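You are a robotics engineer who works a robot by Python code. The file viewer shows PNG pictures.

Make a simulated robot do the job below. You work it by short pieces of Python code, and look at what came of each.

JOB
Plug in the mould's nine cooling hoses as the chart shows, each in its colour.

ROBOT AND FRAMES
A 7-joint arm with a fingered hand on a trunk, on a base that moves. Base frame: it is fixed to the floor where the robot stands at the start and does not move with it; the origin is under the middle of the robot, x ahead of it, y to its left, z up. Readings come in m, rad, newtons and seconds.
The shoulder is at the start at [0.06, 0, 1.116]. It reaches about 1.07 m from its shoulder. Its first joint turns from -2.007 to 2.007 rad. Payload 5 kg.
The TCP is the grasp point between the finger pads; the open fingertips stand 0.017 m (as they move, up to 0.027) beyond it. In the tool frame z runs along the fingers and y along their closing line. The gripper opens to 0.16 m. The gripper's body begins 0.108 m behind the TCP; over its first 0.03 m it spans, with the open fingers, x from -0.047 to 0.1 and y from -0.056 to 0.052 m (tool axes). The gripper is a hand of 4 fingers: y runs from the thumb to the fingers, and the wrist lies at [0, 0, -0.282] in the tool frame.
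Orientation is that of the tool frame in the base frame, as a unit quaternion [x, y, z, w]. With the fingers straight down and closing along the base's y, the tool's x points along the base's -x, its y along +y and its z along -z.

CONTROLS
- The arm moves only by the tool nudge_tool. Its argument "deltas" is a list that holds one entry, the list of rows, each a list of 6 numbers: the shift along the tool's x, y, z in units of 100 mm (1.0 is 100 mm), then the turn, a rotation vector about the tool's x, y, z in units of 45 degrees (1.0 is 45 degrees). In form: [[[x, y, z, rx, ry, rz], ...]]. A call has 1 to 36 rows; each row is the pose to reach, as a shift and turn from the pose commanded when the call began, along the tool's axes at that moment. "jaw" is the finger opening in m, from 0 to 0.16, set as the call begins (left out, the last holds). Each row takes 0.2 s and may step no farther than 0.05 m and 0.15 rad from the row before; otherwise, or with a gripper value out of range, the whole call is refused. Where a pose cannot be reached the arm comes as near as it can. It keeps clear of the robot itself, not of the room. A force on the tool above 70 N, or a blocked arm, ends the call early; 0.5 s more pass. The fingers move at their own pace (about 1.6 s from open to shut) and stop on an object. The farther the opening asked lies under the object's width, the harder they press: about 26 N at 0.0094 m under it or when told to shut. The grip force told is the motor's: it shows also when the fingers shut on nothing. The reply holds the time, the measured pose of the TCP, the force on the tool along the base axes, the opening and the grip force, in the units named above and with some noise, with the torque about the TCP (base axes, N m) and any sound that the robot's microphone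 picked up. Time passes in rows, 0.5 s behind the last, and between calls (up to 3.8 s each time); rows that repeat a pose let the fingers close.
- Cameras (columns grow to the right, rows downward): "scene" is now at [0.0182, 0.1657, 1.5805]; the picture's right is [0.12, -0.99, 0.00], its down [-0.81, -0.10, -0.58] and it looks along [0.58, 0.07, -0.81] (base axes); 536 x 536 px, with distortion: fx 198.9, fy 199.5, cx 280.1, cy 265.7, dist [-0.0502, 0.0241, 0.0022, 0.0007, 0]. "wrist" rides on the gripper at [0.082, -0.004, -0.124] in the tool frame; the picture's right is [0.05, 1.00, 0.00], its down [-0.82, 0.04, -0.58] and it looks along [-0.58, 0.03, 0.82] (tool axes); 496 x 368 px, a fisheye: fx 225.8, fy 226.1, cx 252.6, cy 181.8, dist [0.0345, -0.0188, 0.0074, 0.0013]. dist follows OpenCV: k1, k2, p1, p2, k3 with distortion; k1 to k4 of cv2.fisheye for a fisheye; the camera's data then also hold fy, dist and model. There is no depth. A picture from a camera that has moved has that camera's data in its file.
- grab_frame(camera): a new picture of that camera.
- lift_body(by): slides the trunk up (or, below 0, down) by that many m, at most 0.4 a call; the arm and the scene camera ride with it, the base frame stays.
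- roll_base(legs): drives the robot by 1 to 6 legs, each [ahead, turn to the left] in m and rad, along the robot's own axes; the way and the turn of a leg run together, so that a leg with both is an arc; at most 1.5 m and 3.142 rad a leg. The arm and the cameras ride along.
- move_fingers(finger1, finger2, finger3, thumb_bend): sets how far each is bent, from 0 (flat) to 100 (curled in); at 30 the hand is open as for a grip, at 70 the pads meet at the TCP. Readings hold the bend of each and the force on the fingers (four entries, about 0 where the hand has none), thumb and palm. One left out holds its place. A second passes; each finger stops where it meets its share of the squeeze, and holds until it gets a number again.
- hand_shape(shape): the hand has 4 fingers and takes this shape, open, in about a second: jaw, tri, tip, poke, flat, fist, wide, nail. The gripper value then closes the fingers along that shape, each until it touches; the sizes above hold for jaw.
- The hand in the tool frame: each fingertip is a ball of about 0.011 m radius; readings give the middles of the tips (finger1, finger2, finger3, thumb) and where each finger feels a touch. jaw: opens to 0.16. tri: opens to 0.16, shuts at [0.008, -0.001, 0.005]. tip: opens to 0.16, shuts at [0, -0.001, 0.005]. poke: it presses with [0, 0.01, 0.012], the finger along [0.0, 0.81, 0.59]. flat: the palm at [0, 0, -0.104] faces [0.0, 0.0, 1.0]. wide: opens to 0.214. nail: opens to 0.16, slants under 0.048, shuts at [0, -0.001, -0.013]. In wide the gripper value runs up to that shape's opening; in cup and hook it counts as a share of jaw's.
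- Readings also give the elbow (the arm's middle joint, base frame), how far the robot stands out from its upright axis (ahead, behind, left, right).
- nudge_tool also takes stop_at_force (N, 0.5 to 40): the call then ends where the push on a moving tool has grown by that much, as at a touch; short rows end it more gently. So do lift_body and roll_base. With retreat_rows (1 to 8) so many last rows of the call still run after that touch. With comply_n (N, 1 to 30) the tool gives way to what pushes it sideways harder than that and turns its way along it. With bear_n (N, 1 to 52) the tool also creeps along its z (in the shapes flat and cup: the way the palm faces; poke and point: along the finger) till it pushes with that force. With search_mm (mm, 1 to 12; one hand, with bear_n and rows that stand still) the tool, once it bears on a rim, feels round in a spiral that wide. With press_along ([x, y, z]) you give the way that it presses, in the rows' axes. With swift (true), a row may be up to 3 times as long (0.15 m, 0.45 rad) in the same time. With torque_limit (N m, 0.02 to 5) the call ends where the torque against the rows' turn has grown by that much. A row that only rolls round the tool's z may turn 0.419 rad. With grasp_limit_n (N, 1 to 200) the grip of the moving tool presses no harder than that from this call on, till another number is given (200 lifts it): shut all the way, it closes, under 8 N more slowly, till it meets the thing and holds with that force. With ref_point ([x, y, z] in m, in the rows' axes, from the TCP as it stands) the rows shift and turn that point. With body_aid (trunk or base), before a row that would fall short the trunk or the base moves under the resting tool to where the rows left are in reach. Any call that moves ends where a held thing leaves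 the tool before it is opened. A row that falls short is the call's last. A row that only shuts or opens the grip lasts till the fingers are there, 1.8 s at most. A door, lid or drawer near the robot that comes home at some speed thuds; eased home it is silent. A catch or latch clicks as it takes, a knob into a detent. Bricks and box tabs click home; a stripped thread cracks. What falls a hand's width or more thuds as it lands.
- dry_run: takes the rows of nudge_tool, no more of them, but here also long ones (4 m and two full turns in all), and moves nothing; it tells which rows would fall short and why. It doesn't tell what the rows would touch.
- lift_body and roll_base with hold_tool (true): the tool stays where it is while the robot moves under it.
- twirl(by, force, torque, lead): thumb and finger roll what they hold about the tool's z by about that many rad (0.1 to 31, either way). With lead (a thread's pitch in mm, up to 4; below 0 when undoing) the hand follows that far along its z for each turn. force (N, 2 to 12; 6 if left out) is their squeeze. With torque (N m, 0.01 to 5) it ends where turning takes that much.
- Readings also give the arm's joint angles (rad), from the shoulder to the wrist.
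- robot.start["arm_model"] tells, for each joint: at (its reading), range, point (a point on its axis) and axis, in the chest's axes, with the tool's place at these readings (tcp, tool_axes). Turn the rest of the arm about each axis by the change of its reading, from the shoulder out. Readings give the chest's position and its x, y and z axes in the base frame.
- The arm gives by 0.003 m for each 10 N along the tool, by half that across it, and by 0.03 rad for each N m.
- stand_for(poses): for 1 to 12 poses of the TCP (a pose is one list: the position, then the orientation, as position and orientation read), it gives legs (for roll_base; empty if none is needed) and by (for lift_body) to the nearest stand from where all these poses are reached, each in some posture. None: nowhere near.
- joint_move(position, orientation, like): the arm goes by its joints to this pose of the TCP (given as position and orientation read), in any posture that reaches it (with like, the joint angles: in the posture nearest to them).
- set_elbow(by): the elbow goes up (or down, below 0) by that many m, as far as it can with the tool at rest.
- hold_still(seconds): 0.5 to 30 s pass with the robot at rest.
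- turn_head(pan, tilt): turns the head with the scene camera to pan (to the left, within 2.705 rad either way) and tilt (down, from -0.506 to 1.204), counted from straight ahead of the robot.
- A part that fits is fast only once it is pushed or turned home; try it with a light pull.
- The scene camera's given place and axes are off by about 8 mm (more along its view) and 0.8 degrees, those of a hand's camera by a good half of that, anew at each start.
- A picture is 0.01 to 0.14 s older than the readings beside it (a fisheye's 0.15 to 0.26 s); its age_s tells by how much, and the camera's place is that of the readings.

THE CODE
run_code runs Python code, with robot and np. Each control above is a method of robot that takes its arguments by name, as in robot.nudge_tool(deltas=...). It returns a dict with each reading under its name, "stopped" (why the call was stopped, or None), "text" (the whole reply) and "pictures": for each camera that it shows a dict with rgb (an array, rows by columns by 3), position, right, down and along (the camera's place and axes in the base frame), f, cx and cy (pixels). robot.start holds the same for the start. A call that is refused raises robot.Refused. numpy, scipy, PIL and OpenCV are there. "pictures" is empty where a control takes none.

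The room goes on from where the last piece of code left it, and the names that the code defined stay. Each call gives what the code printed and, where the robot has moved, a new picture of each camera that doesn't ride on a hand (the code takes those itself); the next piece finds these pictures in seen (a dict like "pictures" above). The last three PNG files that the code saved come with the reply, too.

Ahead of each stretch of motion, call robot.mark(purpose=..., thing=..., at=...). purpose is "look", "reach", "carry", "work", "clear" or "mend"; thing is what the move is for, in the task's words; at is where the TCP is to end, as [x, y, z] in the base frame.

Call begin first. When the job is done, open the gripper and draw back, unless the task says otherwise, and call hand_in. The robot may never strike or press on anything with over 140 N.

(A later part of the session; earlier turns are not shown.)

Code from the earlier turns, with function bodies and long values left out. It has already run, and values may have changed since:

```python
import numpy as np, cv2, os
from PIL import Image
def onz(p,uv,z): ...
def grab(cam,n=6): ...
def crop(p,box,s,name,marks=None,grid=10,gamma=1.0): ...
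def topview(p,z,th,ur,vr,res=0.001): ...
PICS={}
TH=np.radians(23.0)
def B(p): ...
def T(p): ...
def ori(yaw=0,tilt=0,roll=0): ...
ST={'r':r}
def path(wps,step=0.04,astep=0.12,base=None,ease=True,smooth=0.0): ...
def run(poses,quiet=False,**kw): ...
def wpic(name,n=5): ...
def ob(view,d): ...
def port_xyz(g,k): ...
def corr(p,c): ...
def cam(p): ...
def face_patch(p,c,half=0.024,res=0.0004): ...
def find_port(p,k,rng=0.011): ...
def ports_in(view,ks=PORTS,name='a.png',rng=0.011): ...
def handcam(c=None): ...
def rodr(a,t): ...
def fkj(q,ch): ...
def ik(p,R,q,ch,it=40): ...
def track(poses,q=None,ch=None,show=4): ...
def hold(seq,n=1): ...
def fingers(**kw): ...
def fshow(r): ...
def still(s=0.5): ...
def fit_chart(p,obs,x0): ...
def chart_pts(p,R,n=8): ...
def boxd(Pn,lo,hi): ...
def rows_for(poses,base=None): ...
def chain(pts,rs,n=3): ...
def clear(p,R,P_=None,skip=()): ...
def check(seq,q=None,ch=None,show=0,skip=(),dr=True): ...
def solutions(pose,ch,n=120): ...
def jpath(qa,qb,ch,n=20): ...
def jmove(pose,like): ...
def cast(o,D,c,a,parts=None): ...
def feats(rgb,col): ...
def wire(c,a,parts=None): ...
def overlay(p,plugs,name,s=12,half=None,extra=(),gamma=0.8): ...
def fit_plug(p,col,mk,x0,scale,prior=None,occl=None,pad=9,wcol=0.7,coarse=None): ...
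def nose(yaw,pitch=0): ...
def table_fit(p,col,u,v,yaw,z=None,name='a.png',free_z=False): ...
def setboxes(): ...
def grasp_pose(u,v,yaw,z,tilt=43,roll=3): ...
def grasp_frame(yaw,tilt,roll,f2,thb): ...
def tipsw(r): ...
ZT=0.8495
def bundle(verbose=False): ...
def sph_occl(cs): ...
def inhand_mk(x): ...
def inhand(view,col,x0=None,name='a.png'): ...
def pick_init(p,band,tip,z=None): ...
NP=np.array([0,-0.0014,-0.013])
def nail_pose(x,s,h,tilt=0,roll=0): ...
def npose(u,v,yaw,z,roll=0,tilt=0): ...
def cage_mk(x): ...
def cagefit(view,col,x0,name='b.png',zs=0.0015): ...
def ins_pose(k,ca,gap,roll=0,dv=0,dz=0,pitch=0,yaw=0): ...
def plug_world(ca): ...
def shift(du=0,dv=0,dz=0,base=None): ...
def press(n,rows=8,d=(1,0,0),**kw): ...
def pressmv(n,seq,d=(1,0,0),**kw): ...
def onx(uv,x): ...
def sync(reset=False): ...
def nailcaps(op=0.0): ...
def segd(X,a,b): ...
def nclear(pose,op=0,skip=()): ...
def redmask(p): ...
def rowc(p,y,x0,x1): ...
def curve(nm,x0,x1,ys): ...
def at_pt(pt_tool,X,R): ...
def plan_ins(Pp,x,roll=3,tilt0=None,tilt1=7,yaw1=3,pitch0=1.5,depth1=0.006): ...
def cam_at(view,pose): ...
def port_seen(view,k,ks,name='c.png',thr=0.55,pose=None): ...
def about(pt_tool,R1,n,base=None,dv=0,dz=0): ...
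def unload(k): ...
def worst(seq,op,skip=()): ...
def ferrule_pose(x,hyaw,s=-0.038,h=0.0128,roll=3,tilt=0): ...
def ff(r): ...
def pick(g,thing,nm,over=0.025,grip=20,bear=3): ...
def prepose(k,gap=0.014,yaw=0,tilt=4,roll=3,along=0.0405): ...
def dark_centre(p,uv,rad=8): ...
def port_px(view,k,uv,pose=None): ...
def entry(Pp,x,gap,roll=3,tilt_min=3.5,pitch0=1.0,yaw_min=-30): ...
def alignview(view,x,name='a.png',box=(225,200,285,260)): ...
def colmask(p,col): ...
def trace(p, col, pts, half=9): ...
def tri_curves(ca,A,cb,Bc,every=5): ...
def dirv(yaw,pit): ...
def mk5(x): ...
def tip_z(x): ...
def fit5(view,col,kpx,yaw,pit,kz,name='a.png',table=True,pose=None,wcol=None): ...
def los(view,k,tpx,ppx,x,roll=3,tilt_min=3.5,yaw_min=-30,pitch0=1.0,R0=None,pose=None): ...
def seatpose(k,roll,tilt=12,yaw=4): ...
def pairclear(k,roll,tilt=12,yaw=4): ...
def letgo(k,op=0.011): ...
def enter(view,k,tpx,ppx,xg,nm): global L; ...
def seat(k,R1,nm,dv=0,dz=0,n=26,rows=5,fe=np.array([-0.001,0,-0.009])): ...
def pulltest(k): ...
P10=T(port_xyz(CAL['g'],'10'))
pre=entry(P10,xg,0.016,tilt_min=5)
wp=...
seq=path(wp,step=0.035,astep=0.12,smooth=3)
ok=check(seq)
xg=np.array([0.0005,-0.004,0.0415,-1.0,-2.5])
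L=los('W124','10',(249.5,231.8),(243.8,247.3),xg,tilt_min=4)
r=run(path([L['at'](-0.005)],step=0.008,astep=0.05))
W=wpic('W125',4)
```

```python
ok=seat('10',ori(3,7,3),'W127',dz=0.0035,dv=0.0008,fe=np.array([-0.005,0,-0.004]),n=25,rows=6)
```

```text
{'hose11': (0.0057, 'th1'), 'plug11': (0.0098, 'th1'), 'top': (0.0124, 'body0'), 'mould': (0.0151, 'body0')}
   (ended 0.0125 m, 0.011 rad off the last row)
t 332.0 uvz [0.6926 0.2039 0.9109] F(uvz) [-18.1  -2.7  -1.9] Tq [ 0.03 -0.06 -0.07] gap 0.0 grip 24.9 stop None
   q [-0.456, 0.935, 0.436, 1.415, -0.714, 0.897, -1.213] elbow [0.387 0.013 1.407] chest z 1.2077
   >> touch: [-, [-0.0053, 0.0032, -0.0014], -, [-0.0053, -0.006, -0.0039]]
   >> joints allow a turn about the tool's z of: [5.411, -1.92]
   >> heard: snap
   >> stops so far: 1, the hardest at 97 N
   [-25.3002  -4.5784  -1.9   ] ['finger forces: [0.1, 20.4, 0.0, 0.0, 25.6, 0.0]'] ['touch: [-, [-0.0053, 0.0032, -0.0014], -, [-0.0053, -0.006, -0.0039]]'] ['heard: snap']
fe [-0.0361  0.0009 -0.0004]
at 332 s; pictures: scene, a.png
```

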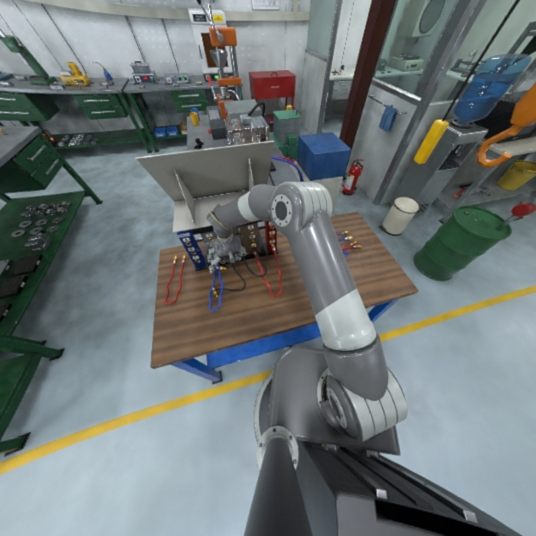

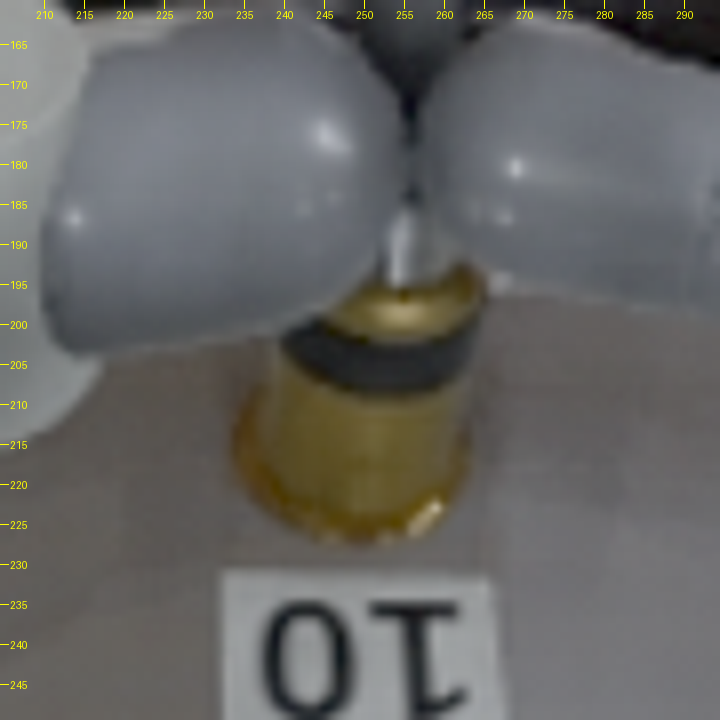

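```python
Fu=pulltest('10')
if Fu>0.8:
    r=letgo('10')
    if not r['stopped']:
        seq=path([shift(-0.008,0,0.022),(B([0.62,0.265,0.95]),ori(30,0,3))],step=0.025,smooth=2)
        print(worst(seq[2:],1))
        r=run(hold(seq,1),jaw=0.02); ff(r); sync(True)
        W=wpic('W128',4); crop(W,(0,0,496,368),2.4,'a.png',grid=20,gamma=0.7)
        S=grab('scene',4); PICS['S12']=S; topview(cam(W),ZT+0.005,TH,(0.40,0.76),(0.05,0.50),0.0004).save('b.png')
```

```text
[ 3.8774 -1.1027 -1.6   ] ['finger forces: [0.0, 9.5, 0.0, 0.0, 9.1, 0.0]'] ['touch: [-, [-0.0056, 0.0042, 0.0003], -, [-0.0071, -0.0065, -0.0016]]'] []
pull 3.9 N, hand moved [-0.0017 -0.0005  0.0014]
t 334.4 uvz [0.6831 0.2039 0.9129] F(uvz) [-0.  -0.1 -0.3] Tq [ 0.01 -0.   -0.03] gap 0.0123 grip 0.2 stop None
   q [-0.45, 0.895, 0.435, 1.485, -0.712, 0.846, -1.175] elbow [0.38  0.01  1.421] chest z 1.2072
   >> joints allow a turn about the tool's z of: [5.411, -1.92]
   >> stops so far: 1, the hardest at 97 N
   [-0.0391 -0.0921 -0.3   ] ['finger forces: [0.0, 0.1, 0.0, 0.0, 0.0, 0.0]'] [] []
('top', (0.0218, 'body0'), 0)
t 336.4 uvz [0.6173 0.2655 0.9506] F(uvz) [ 0.4 -0.5 -0.1] Tq [ 0.02  0.02 -0.02] gap 0.0185 grip 0.2 stop None
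   q [-0.48, 0.876, 0.571, 1.464, -0.77, 1.105, -1.634] elbow [0.373 0.024 1.429] chest z 1.2072
   >> joints allow a turn about the tool's z of: [6.283, -1.396]
   >> stops so far: 1, the hardest at 97 N
   [ 0.4351 -0.5106 -0.1   ] ['finger forces: [0.1, 0.0, 0.1, 0.1, 0.0, 0.1]'] [] []
at 336 s; pictures: scene, a.png, b.png
```

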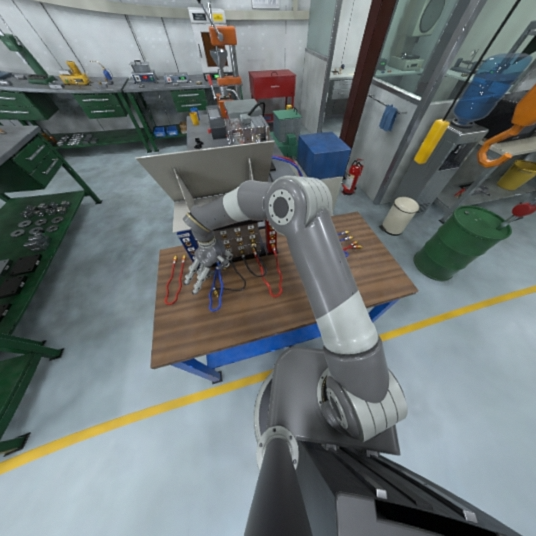

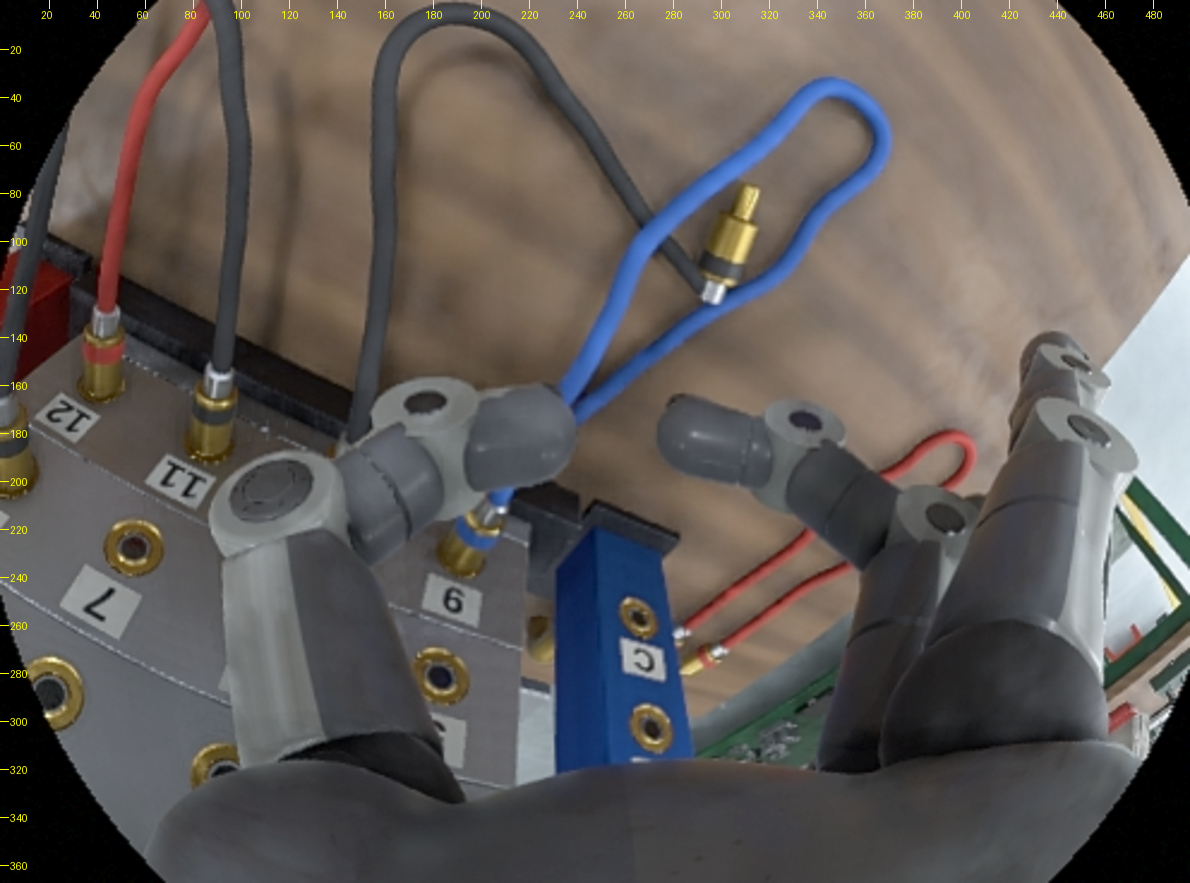

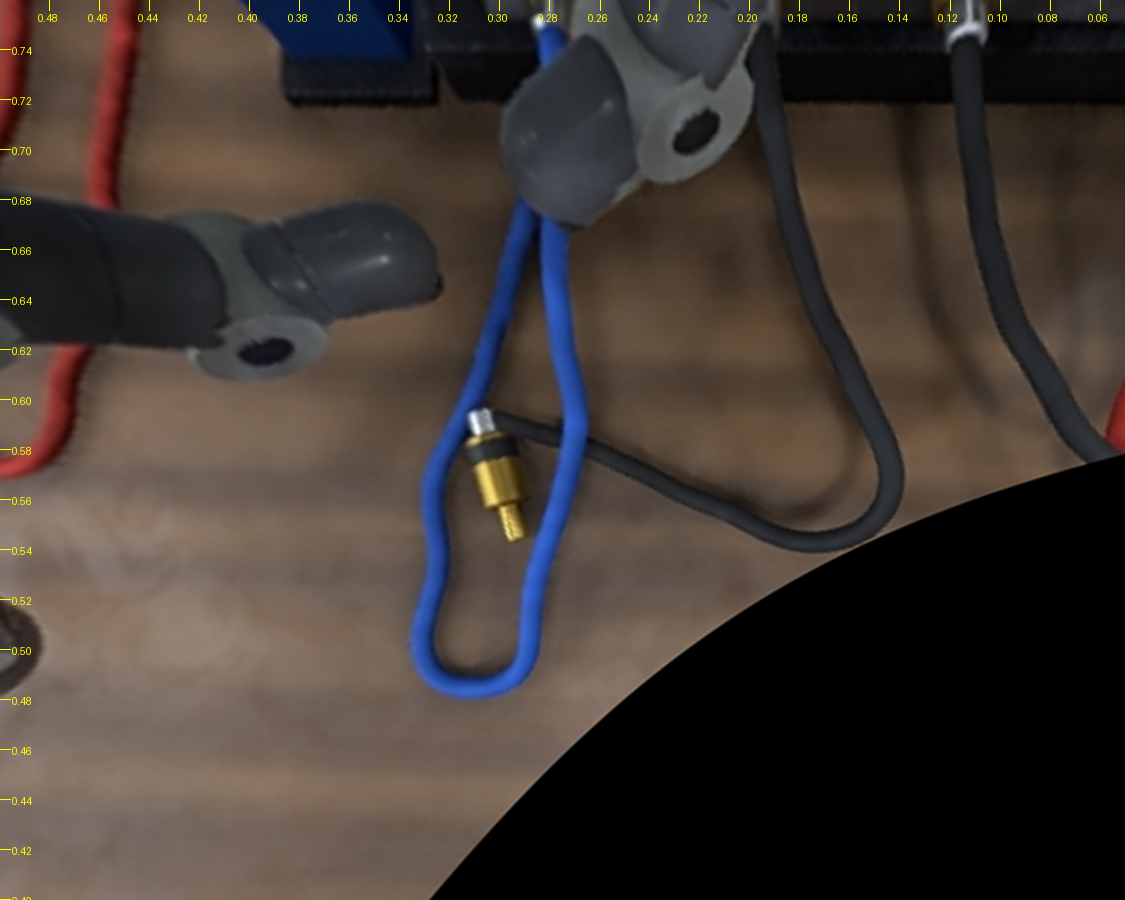

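```python
c=cam_at('W128',ST['cmd'])
for px in [(296,124),(285,111),(262,82),(255,70),(245,53),(232,32)]: print(px,T(onz(c,px,ZT+0.005)).round(4))
Hp=T(onz(c,(259,77),ZT+0.005)); print(Hp)
g=npose(Hp[0],Hp[1],72,ZT+0.0122,roll=3)
seq=path([shift(0,0,0.03,base=g),shift(0,0,0.006,base=g),g],step=0.025,astep=0.12)
ok=check(seq); print(worst(seq[:-1],1))
R2=ori(130,0,3); t2=npose(0.47,0.22,130,ZT+0.06,roll=3)
check(seq+path([npose(0.545,0.17,80,ZT+0.02,roll=3),t2],base=g))
```

```text
(296, 124) [0.5948 0.3105 0.8545]
(285, 111) [0.5896 0.292  0.8545]
(262, 82) [0.5772 0.2557 0.8545]
(255, 70) [0.5708 0.2437 0.8545]
(245, 53) [0.5619 0.2271 0.8545]
(232, 32) [0.5509 0.2066 0.8545]
[0.5746 0.2506 0.8545]
rows 9 ik err 0.000 limit margin 0.86 max dq 0.08 min clear (-0.018, 'table', 'th') row 8 end (-0.018, 'table', 'th') q [-0.43  1.01  0.62  1.6  -0.94  0.94 -2.13] elbow [0.4  0.01 1.39]
  dry: every row is in reach
('hose10', (0.0068, 'th2'), 7)
rows 20 ik err 0.000 limit margin 0.14 max dq 0.10 min clear (-0.018, 'table', 'th') row 8 end (0.0298, 'table', 'th') q [-0.27  0.83  0.82  1.98 -1.12  0.93 -2.86] elbow [ 0.36 -0.03  1.45]
  dry: every row is in reach
at 336 s; pictures: scene
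```

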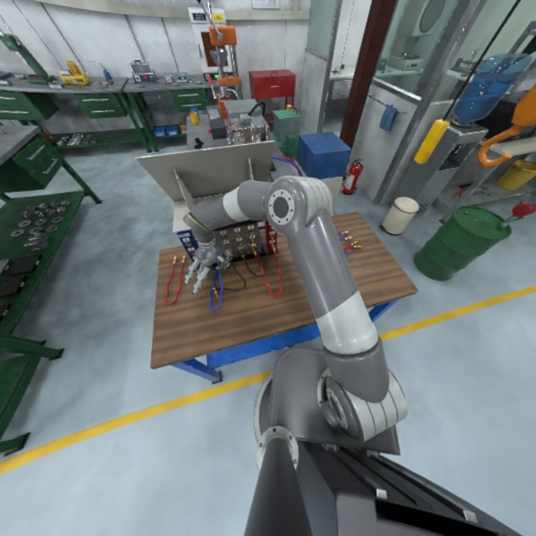

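```python
g=npose(0.573,0.2475,72,ZT+0.0120,roll=3)
robot.mark(purpose='reach',thing='free end of the black hose',at=[float(x) for x in g[0]])
r=run(path([shift(0,0,0.03,base=g),shift(0,0,0.006,base=g),g],step=0.025,astep=0.12),jaw=0.018); ff(r)
W=wpic('W129',2); crop(W,(150,100,370,300),4.5,'a.png',grid=10,gamma=0.6)
if r['force'][2]<8:
    r=run([g,g],jaw=0.0,grasp_limit_n=15); ff(r); print(r['fingertips'])
    W=wpic('W130',2); crop(W,(150,100,370,300),4.5,'b.png',grid=10,gamma=0.6)
```

```text
t 338.6 uvz [0.5732 0.2464 0.8485] F(uvz) [ 0.8 -0.8  4.7] Tq [-0.01 -0.12 -0.01] gap 0.0196 grip 0.0 stop None
   q [-0.431, 1.007, 0.618, 1.602, -0.942, 0.937, -2.145] elbow [0.398 0.007 1.386] chest z 1.2073
   >> touch: [-, -, -, [0.0002, -0.0217, -0.0022]]
   >> joints allow a turn about the tool's z of: [6.283, -0.873]
   >> stops so far: 1, the hardest at 97 N
   [ 0.7642 -0.7589  4.7   ] ['finger forces: [0.0, 0.1, 0.0, 0.1, 4.6, 0.0]'] ['touch: [-, -, -, [0.0002, -0.0217, -0.0022]]'] []
t 340.1 uvz [0.5735 0.2466 0.8481] F(uvz) [ 1.2 -0.7  4.9] Tq [-0.03 -0.04 -0.03] gap 0.0039 grip 15.3 stop None
   q [-0.431, 1.007, 0.618, 1.604, -0.944, 0.935, -2.142] elbow [0.398 0.007 1.386] chest z 1.2071
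   >> touch: [-, -, -, [0.0008, -0.0165, -0.0029]]
   >> joints allow a turn about the tool's z of: [6.283, -0.873]
   >> stops so far: 1, the hardest at 97 N
   [ 0.8285 -0.3517  2.7   ] ['finger forces: [0.0, 0.0, 0.0, 0.0, 3.2, 0.1]'] ['touch: [-, -, -, [0.0008, -0.0165, -0.0029]]'] []
[[0.03, 0.1155, -0.0068], [-0.0001, 0.0115, -0.0124], [-0.031, 0.1158, -0.0082], [-0.0005, -0.0158, -0.0142]]
at 340 s; pictures: scene, a.png, b.png
```

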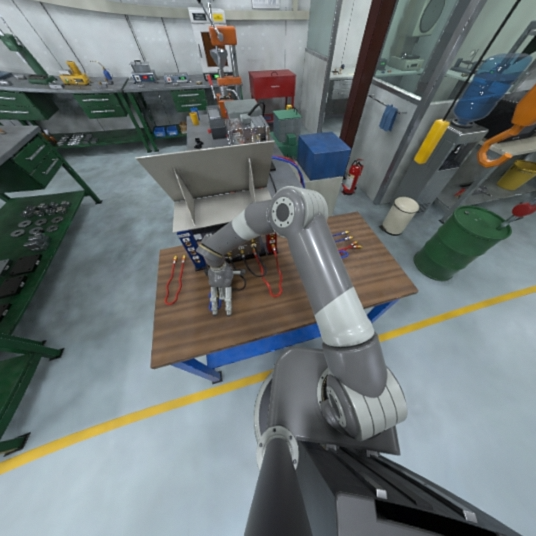

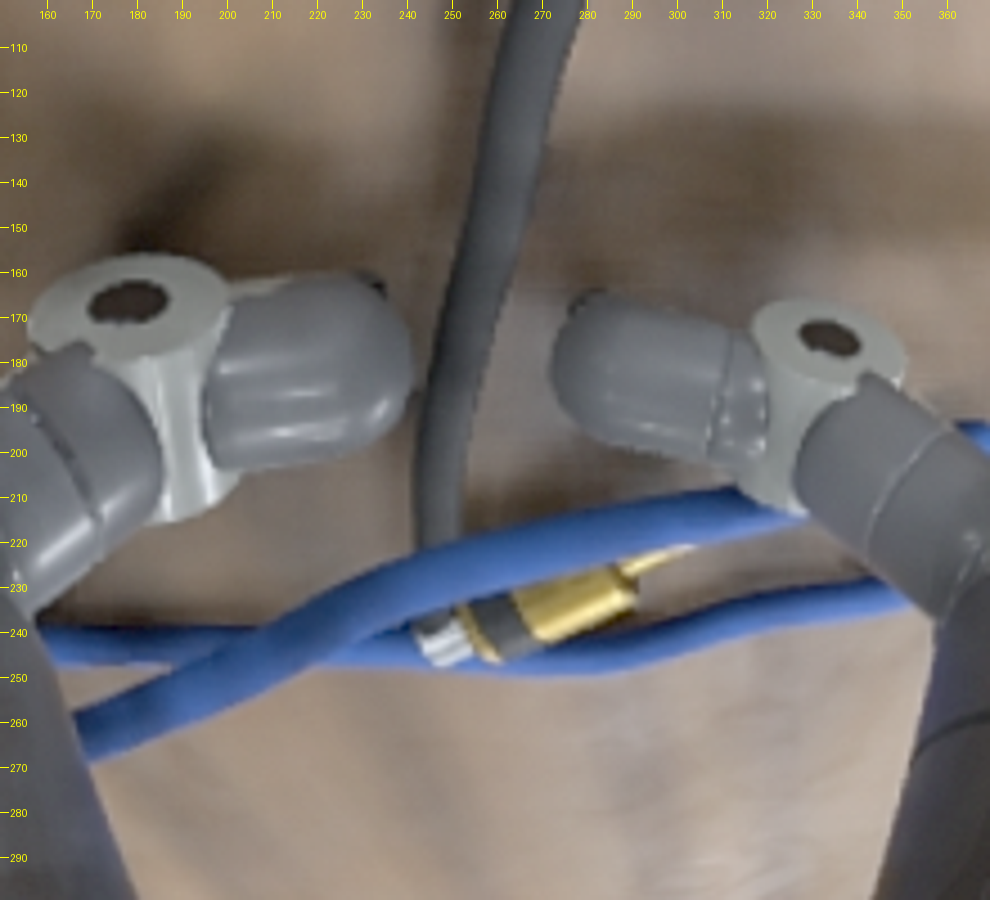

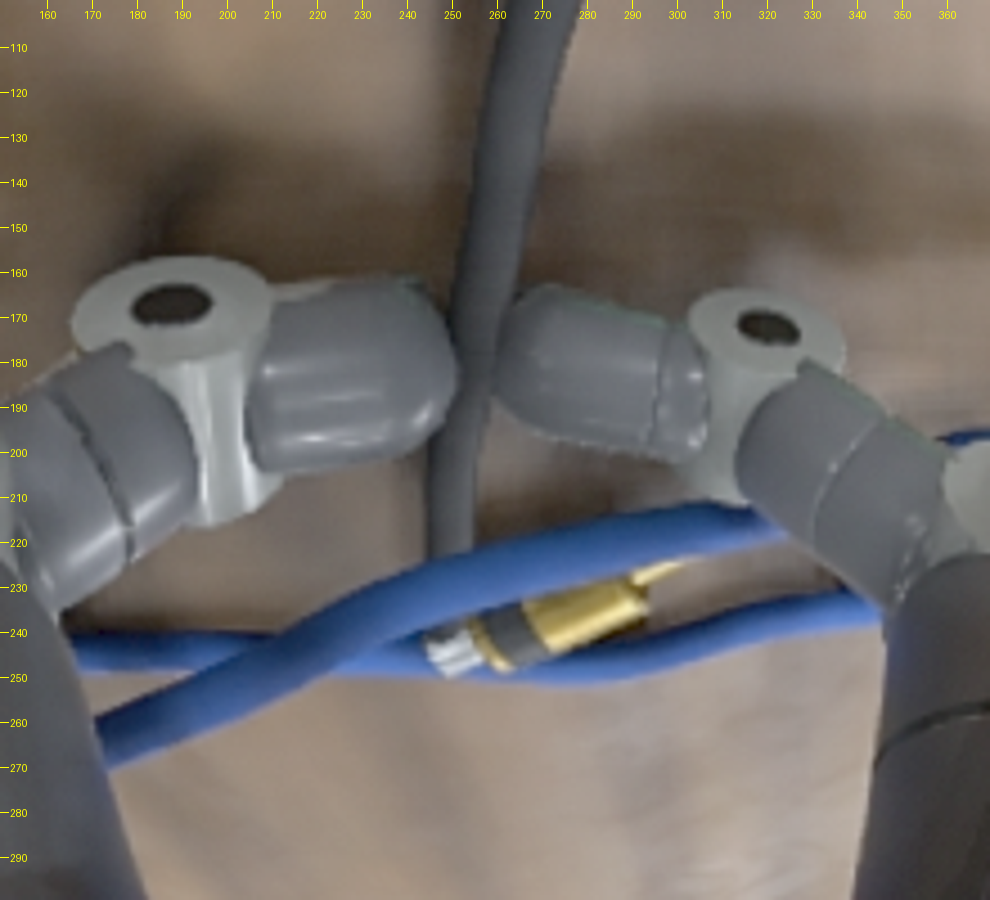

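```python
wp=[npose(0.570,0.240,72,ZT+0.022,roll=9),npose(0.558,0.20,74,ZT+0.024,roll=10),npose(0.542,0.155,78,ZT+0.024,roll=10)]
seq=path(wp,step=0.018,smooth=2); print(worst(seq[1:],0))
robot.mark(purpose='carry',thing='free end of the black hose, out from under the blue hose',at=[float(x) for x in wp[-1][0]])
r=run(seq); ff(r)
W=wpic('W131',2); crop(W,(0,0,496,368),2.4,'a.png',grid=20,gamma=0.7)
```

```text
('hose10', (-0.0155, 'th2'), 1)
t 342.1 uvz [0.5397 0.1555 0.861 ] F(uvz) [ 0.9  1.7 -0.2] Tq [-0.11  0.03  0.18] gap 0.0028 grip 15.1 stop None
   q [-0.201, 0.958, 0.679, 1.74, -0.897, 0.998, -2.433] elbow [ 0.387 -0.067  1.408] chest z 1.2072
   >> joints allow a turn about the tool's z of: [6.283, -0.698]
   >> stops so far: 1, the hardest at 97 N
   [ 0.9265  1.6708 -0.2   ] ['finger forces: [0.0, 0.1, 0.0, 0.1, 0.1, 0.1]'] [] []
at 342 s; pictures: scene, a.png
```

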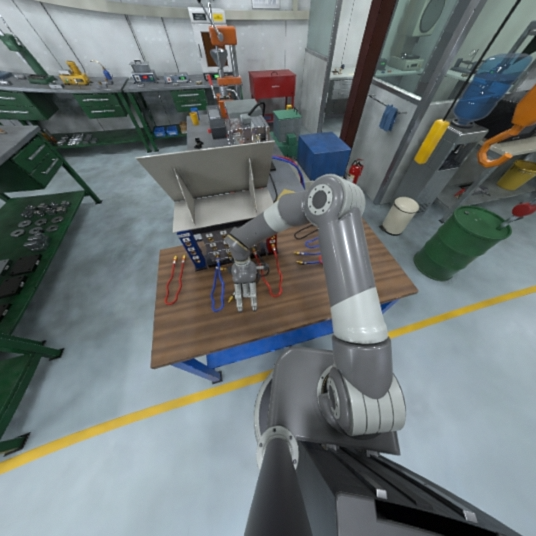

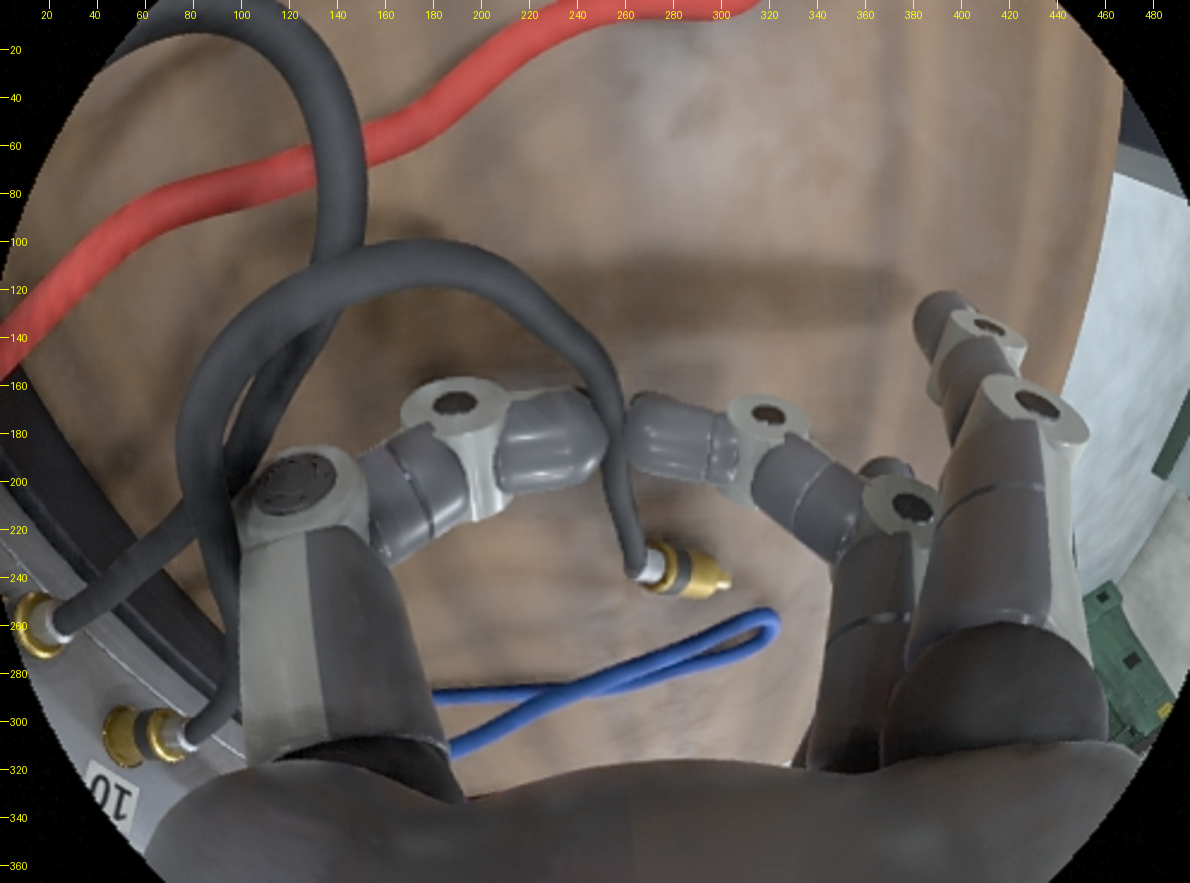

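```python
up=npose(0.470,0.220,127,ZT+0.083,roll=4)
wp=[npose(0.525,0.16,90,ZT+0.06,roll=8),npose(0.485,0.19,115,ZT+0.083,roll=5),up]
seq=hold(path(wp,step=0.025,astep=0.13,smooth=2),1)
ok=check(seq)
robot.mark(purpose='carry',thing='free end of the black hose, to lay it in line',at=[float(x) for x in npose(0.503,0.178,127,ZT+0.0125,roll=3)[0]])
if ok:
    r=run(seq); ff(r)
    W=wpic('W132',2); crop(W,(0,0,496,368),2.4,'a.png',grid=20,gamma=0.7)
```

```text
rows 9 ik err 0.000 limit margin 0.13 max dq 0.07 min clear (0.0011, 'table', 'th') row 0 end (0.0524, 'table', 'th') q [-0.25  0.8   0.86  1.97 -1.08  0.99 -2.87] elbow [ 0.35 -0.04  1.46]
  dry: every row is in reach
t 344.3 uvz [0.4688 0.2172 0.9198] F(uvz) [ 2.1  0.1 -1. ] Tq [0.   0.01 0.03] gap 0.0026 grip 15.2 stop None
   q [-0.257, 0.796, 0.845, 1.962, -1.066, 0.995, -2.887] elbow [ 0.352 -0.036  1.458] chest z 1.2072
   >> joints allow a turn about the tool's z of: [6.283, -0.175]
   >> stops so far: 1, the hardest at 97 N
   [ 2.1006  0.0861 -1.    ] ['finger forces: [0.1, 0.1, 0.1, 0.0, 0.0, 0.0]'] [] []
at 345 s; pictures: scene, a.png
```

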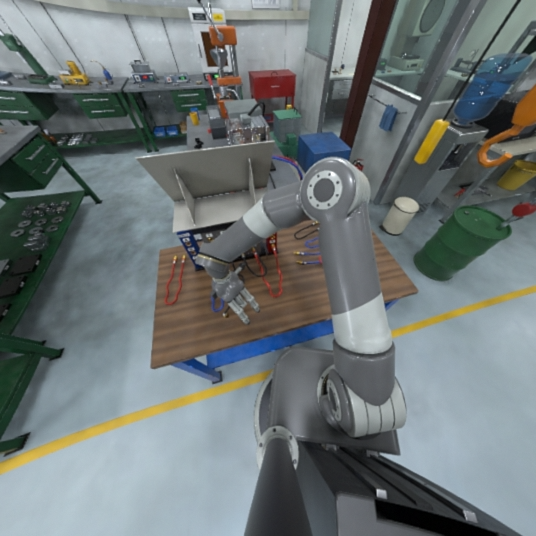

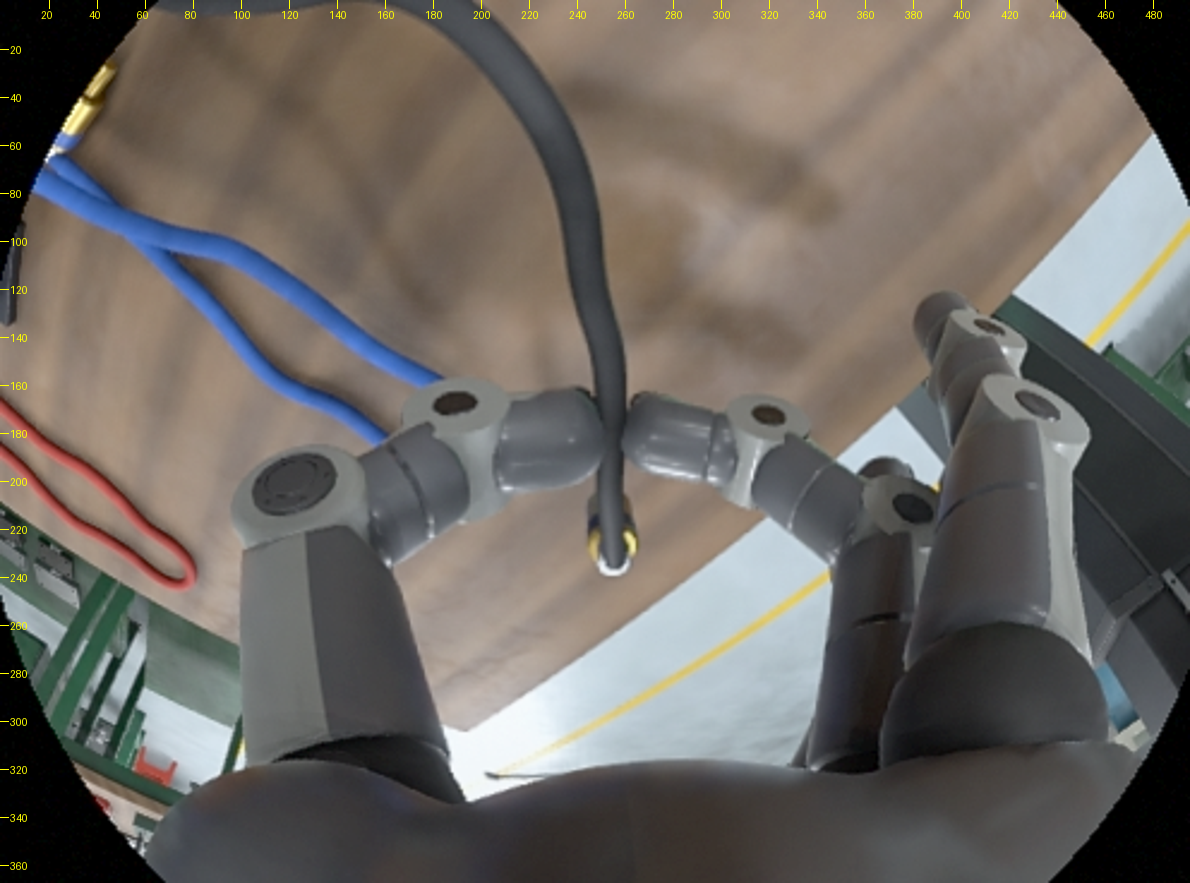

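```python
def layseq(p0,yaw,z0,back=0.057,zend=ZT+0.0155,roll=7):
    h=np.array([np.cos(np.radians(yaw)),np.sin(np.radians(yaw))]); out=[]
    for b,f in [(0.0,0.80),(0.05,0.69),(0.18,0.59),(0.36,0.48),(0.55,0.35),(0.72,0.21),(0.86,0.09),(0.96,0.02),(1,0)]:
        q=np.array(p0)-h*b*back; out.append(npose(q[0],q[1],yaw,zend+f*(z0-zend),roll=roll))
    return out
seq=layseq((0.470,0.220),127,ZT+0.083)
r=run(seq); ff(r)
W=wpic('W133',2); crop(W,(0,0,496,368),2.4,'a.png',grid=20,gamma=0.7)
x=fit5('W133','black',(255,240),127,-3,0.859,name='b.png')
```

```text
t 348.3 uvz [0.503  0.1713 0.852 ] F(uvz) [0.4 1.1 1.3] Tq [-0.11  0.12 -0.04] gap 0.0026 grip 15.1 stop None
   q [-0.251, 0.946, 0.73, 1.862, -1.124, 0.981, -2.971] elbow [ 0.387 -0.045  1.411] chest z 1.2072
   >> touch: [[0.0304, 0.0938, 0.0138], -, [-0.0296, 0.0922, 0.014], -]
   >> joints allow a turn about the tool's z of: [6.283, 0.0]
   >> stops so far: 1, the hardest at 97 N
   [0.3768 1.1437 1.3   ] ['finger forces: [0.9, 0.0, 0.9, 0.1, 0.1, 0.1]'] ['touch: [[0.0304, 0.0938, 0.0138], -, [-0.0296, 0.0922, 0.014], -]'] []
kink [0.465  0.2162 0.86  ] yaw 124.6 pitch -3.5 cost 28 tipz 0.8492 in tool [-0.0587  0.0043 -0.0074] axis [-1.   -0.05  0.06]
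at 348 s; pictures: scene, a.png, b.png
```

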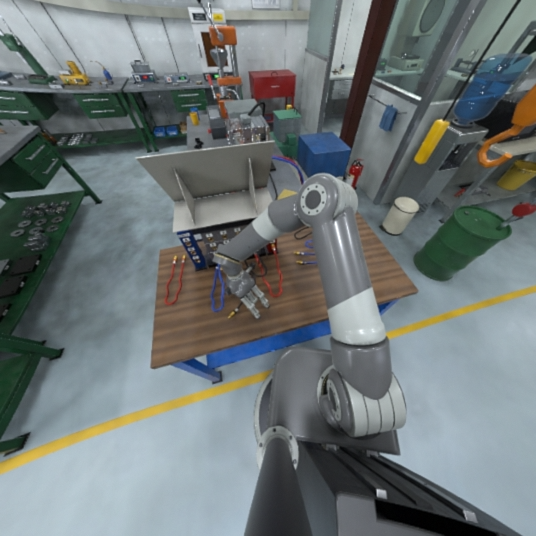

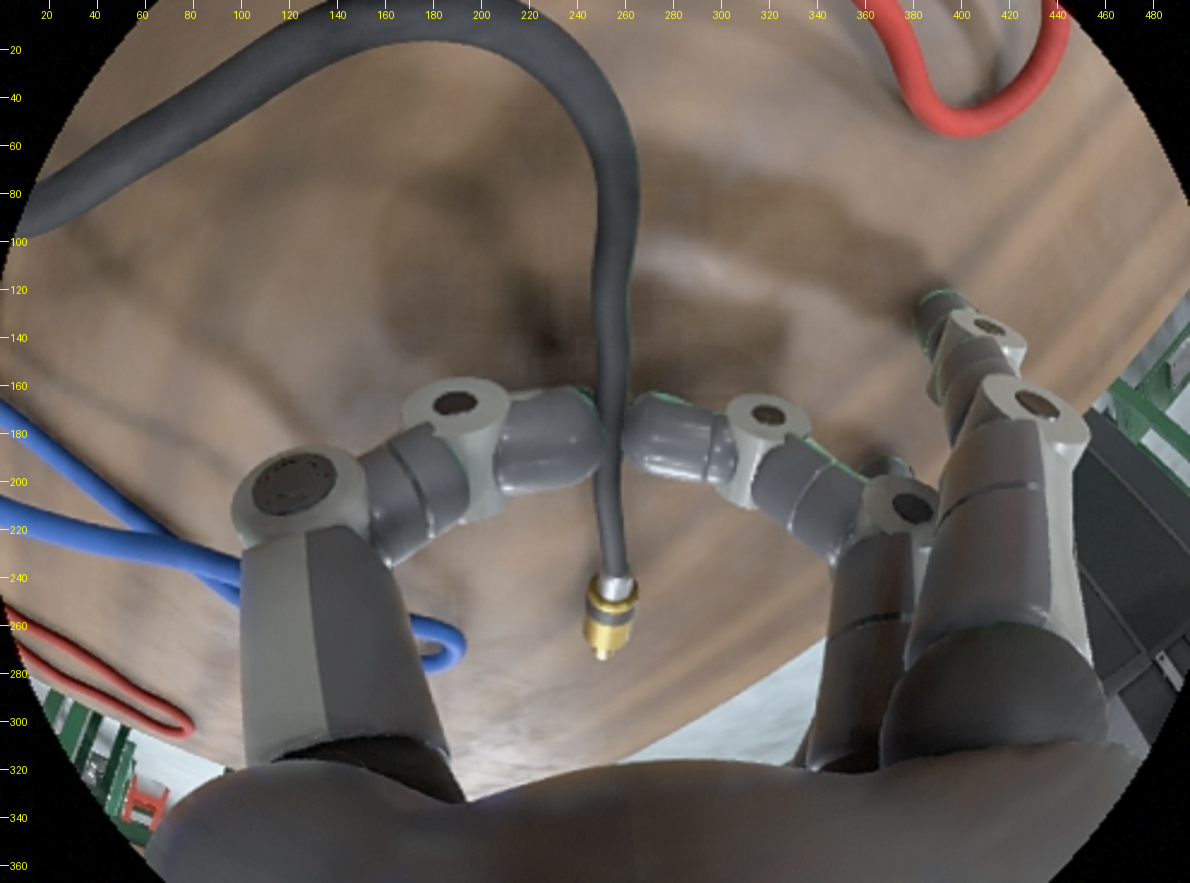

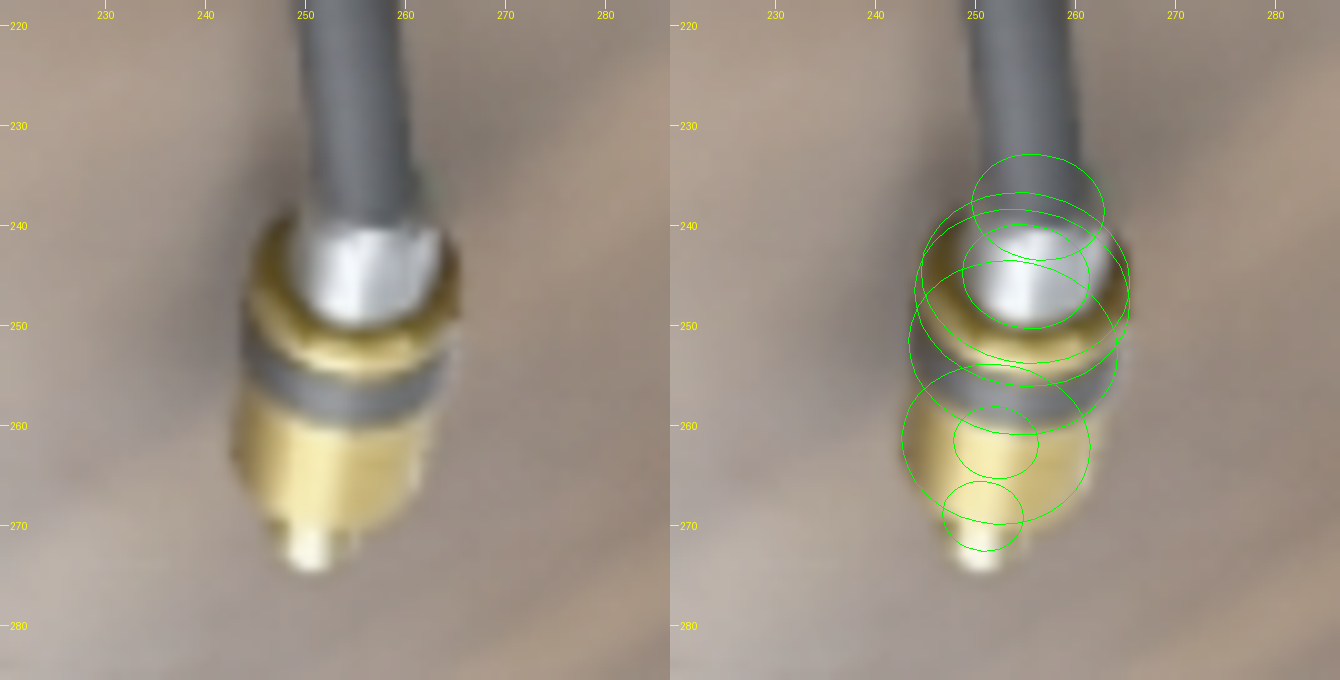

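```python
def slide(K,yaw,nm,op=0.012,roll=3,step=0.02,over=0.0,grip=16):
    g=npose(K[0]+over*np.cos(np.radians(yaw)),K[1]+over*np.sin(np.radians(yaw)),yaw,ZT+0.0122,roll=roll)
    p0=T(ST['cmd'][0]+ST['cmd'][1]@NP)
    s0=npose(p0[0],p0[1],yaw,ZT+0.0135,roll=roll+1)
    robot.mark(purpose='reach',thing='ferrule of the free plug',at=[float(x) for x in g[0]])
    r=run([s0]+path([g],base=s0,step=step),jaw=op); ff(r)
    W=wpic(nm+'a',1)
    r=run([g,g],jaw=0.0,grasp_limit_n=grip); ff(r)
    W2=wpic(nm,3)
    a=crop(W,(170,110,340,270),4,None,grid=10,gamma=0.6); b=crop(W2,(170,110,340,270),4,None,grid=10,gamma=0.6)
    o=Image.new('RGB',(a.width*2,a.height)); o.paste(a,(0,0)); o.paste(b,(a.width,0)); o.save('a.png')
slide((0.4655,0.2145),126,'W134')
```

```text
t 349.8 uvz [0.4655 0.2111 0.8491] F(uvz) [ 0.5 -0.1  0.5] Tq [ 0.01 -0.02 -0.02] gap 0.0131 grip 0.1 stop None
   q [-0.307, 0.908, 0.747, 1.981, -1.178, 0.846, -2.721] elbow [ 0.379 -0.027  1.424] chest z 1.2073
   >> touch: [-, -, -, [0.0004, -0.0213, -0.0012]]
   >> joints allow a turn about the tool's z of: [6.283, -0.349]
   >> stops so far: 1, the hardest at 97 N
   [ 0.4993 -0.1033  0.5   ] ['finger forces: [0.1, 0.0, 0.0, 0.0, 1.4, 0.1]'] ['touch: [-, -, -, [0.0004, -0.0213, -0.0012]]'] []
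t 351.1 uvz [0.4638 0.2112 0.8484] F(uvz) [1.3 0.3 2.6] Tq [-0.01  0.    0.01] gap 0.0001 grip 16.2 stop None
   q [-0.307, 0.911, 0.747, 1.977, -1.178, 0.846, -2.724] elbow [ 0.381 -0.027  1.422] chest z 1.2072
   >> joints allow a turn about the tool's z of: [6.283, -0.349]
   >> stops so far: 1, the hardest at 97 N
   [0.8371 0.9483 0.7   ] ['finger forces: [0.1, 0.1, 0.0, 0.0, 0.1, 0.0]'] [] []
at 352 s; pictures: scene, a.png
```

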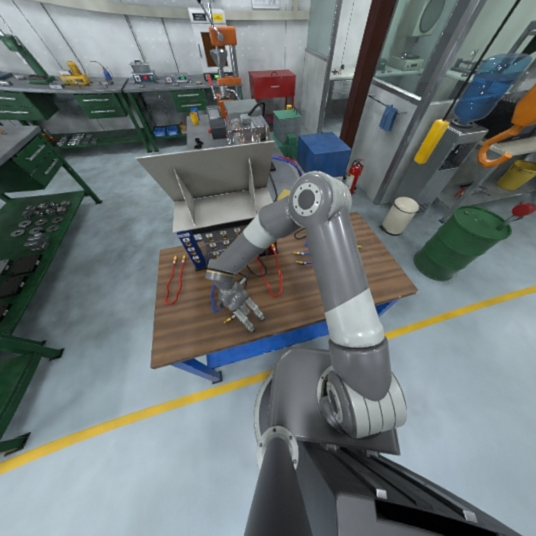

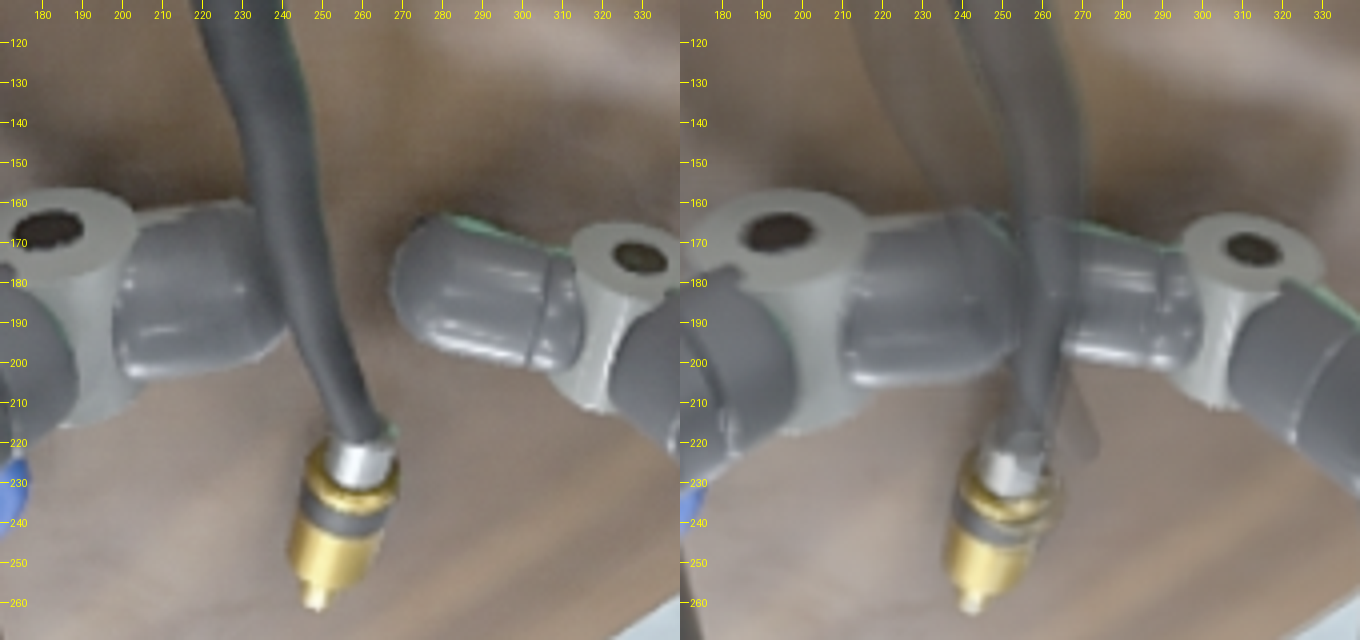

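```python
W=wpic('W135',4); crop(W,(0,0,496,368),2.4,'a.png',grid=20,gamma=0.7)
S=grab('scene',8); PICS['S13']=S; crop(S,(200,240,300,340),10,'c.png',grid=10,gamma=0.8)
x=fit5('W135','black',(253,221),122,-3,0.859,name='b.png')
```

```text
kink [0.4411 0.2372 0.8646] yaw 117.3 pitch -11.9 cost 29 tipz 0.8485 in tool [-0.0344  0.0038 -0.0159] axis [-0.97 -0.17  0.2 ]
at 352 s; pictures: a.png, c.png, b.png
```

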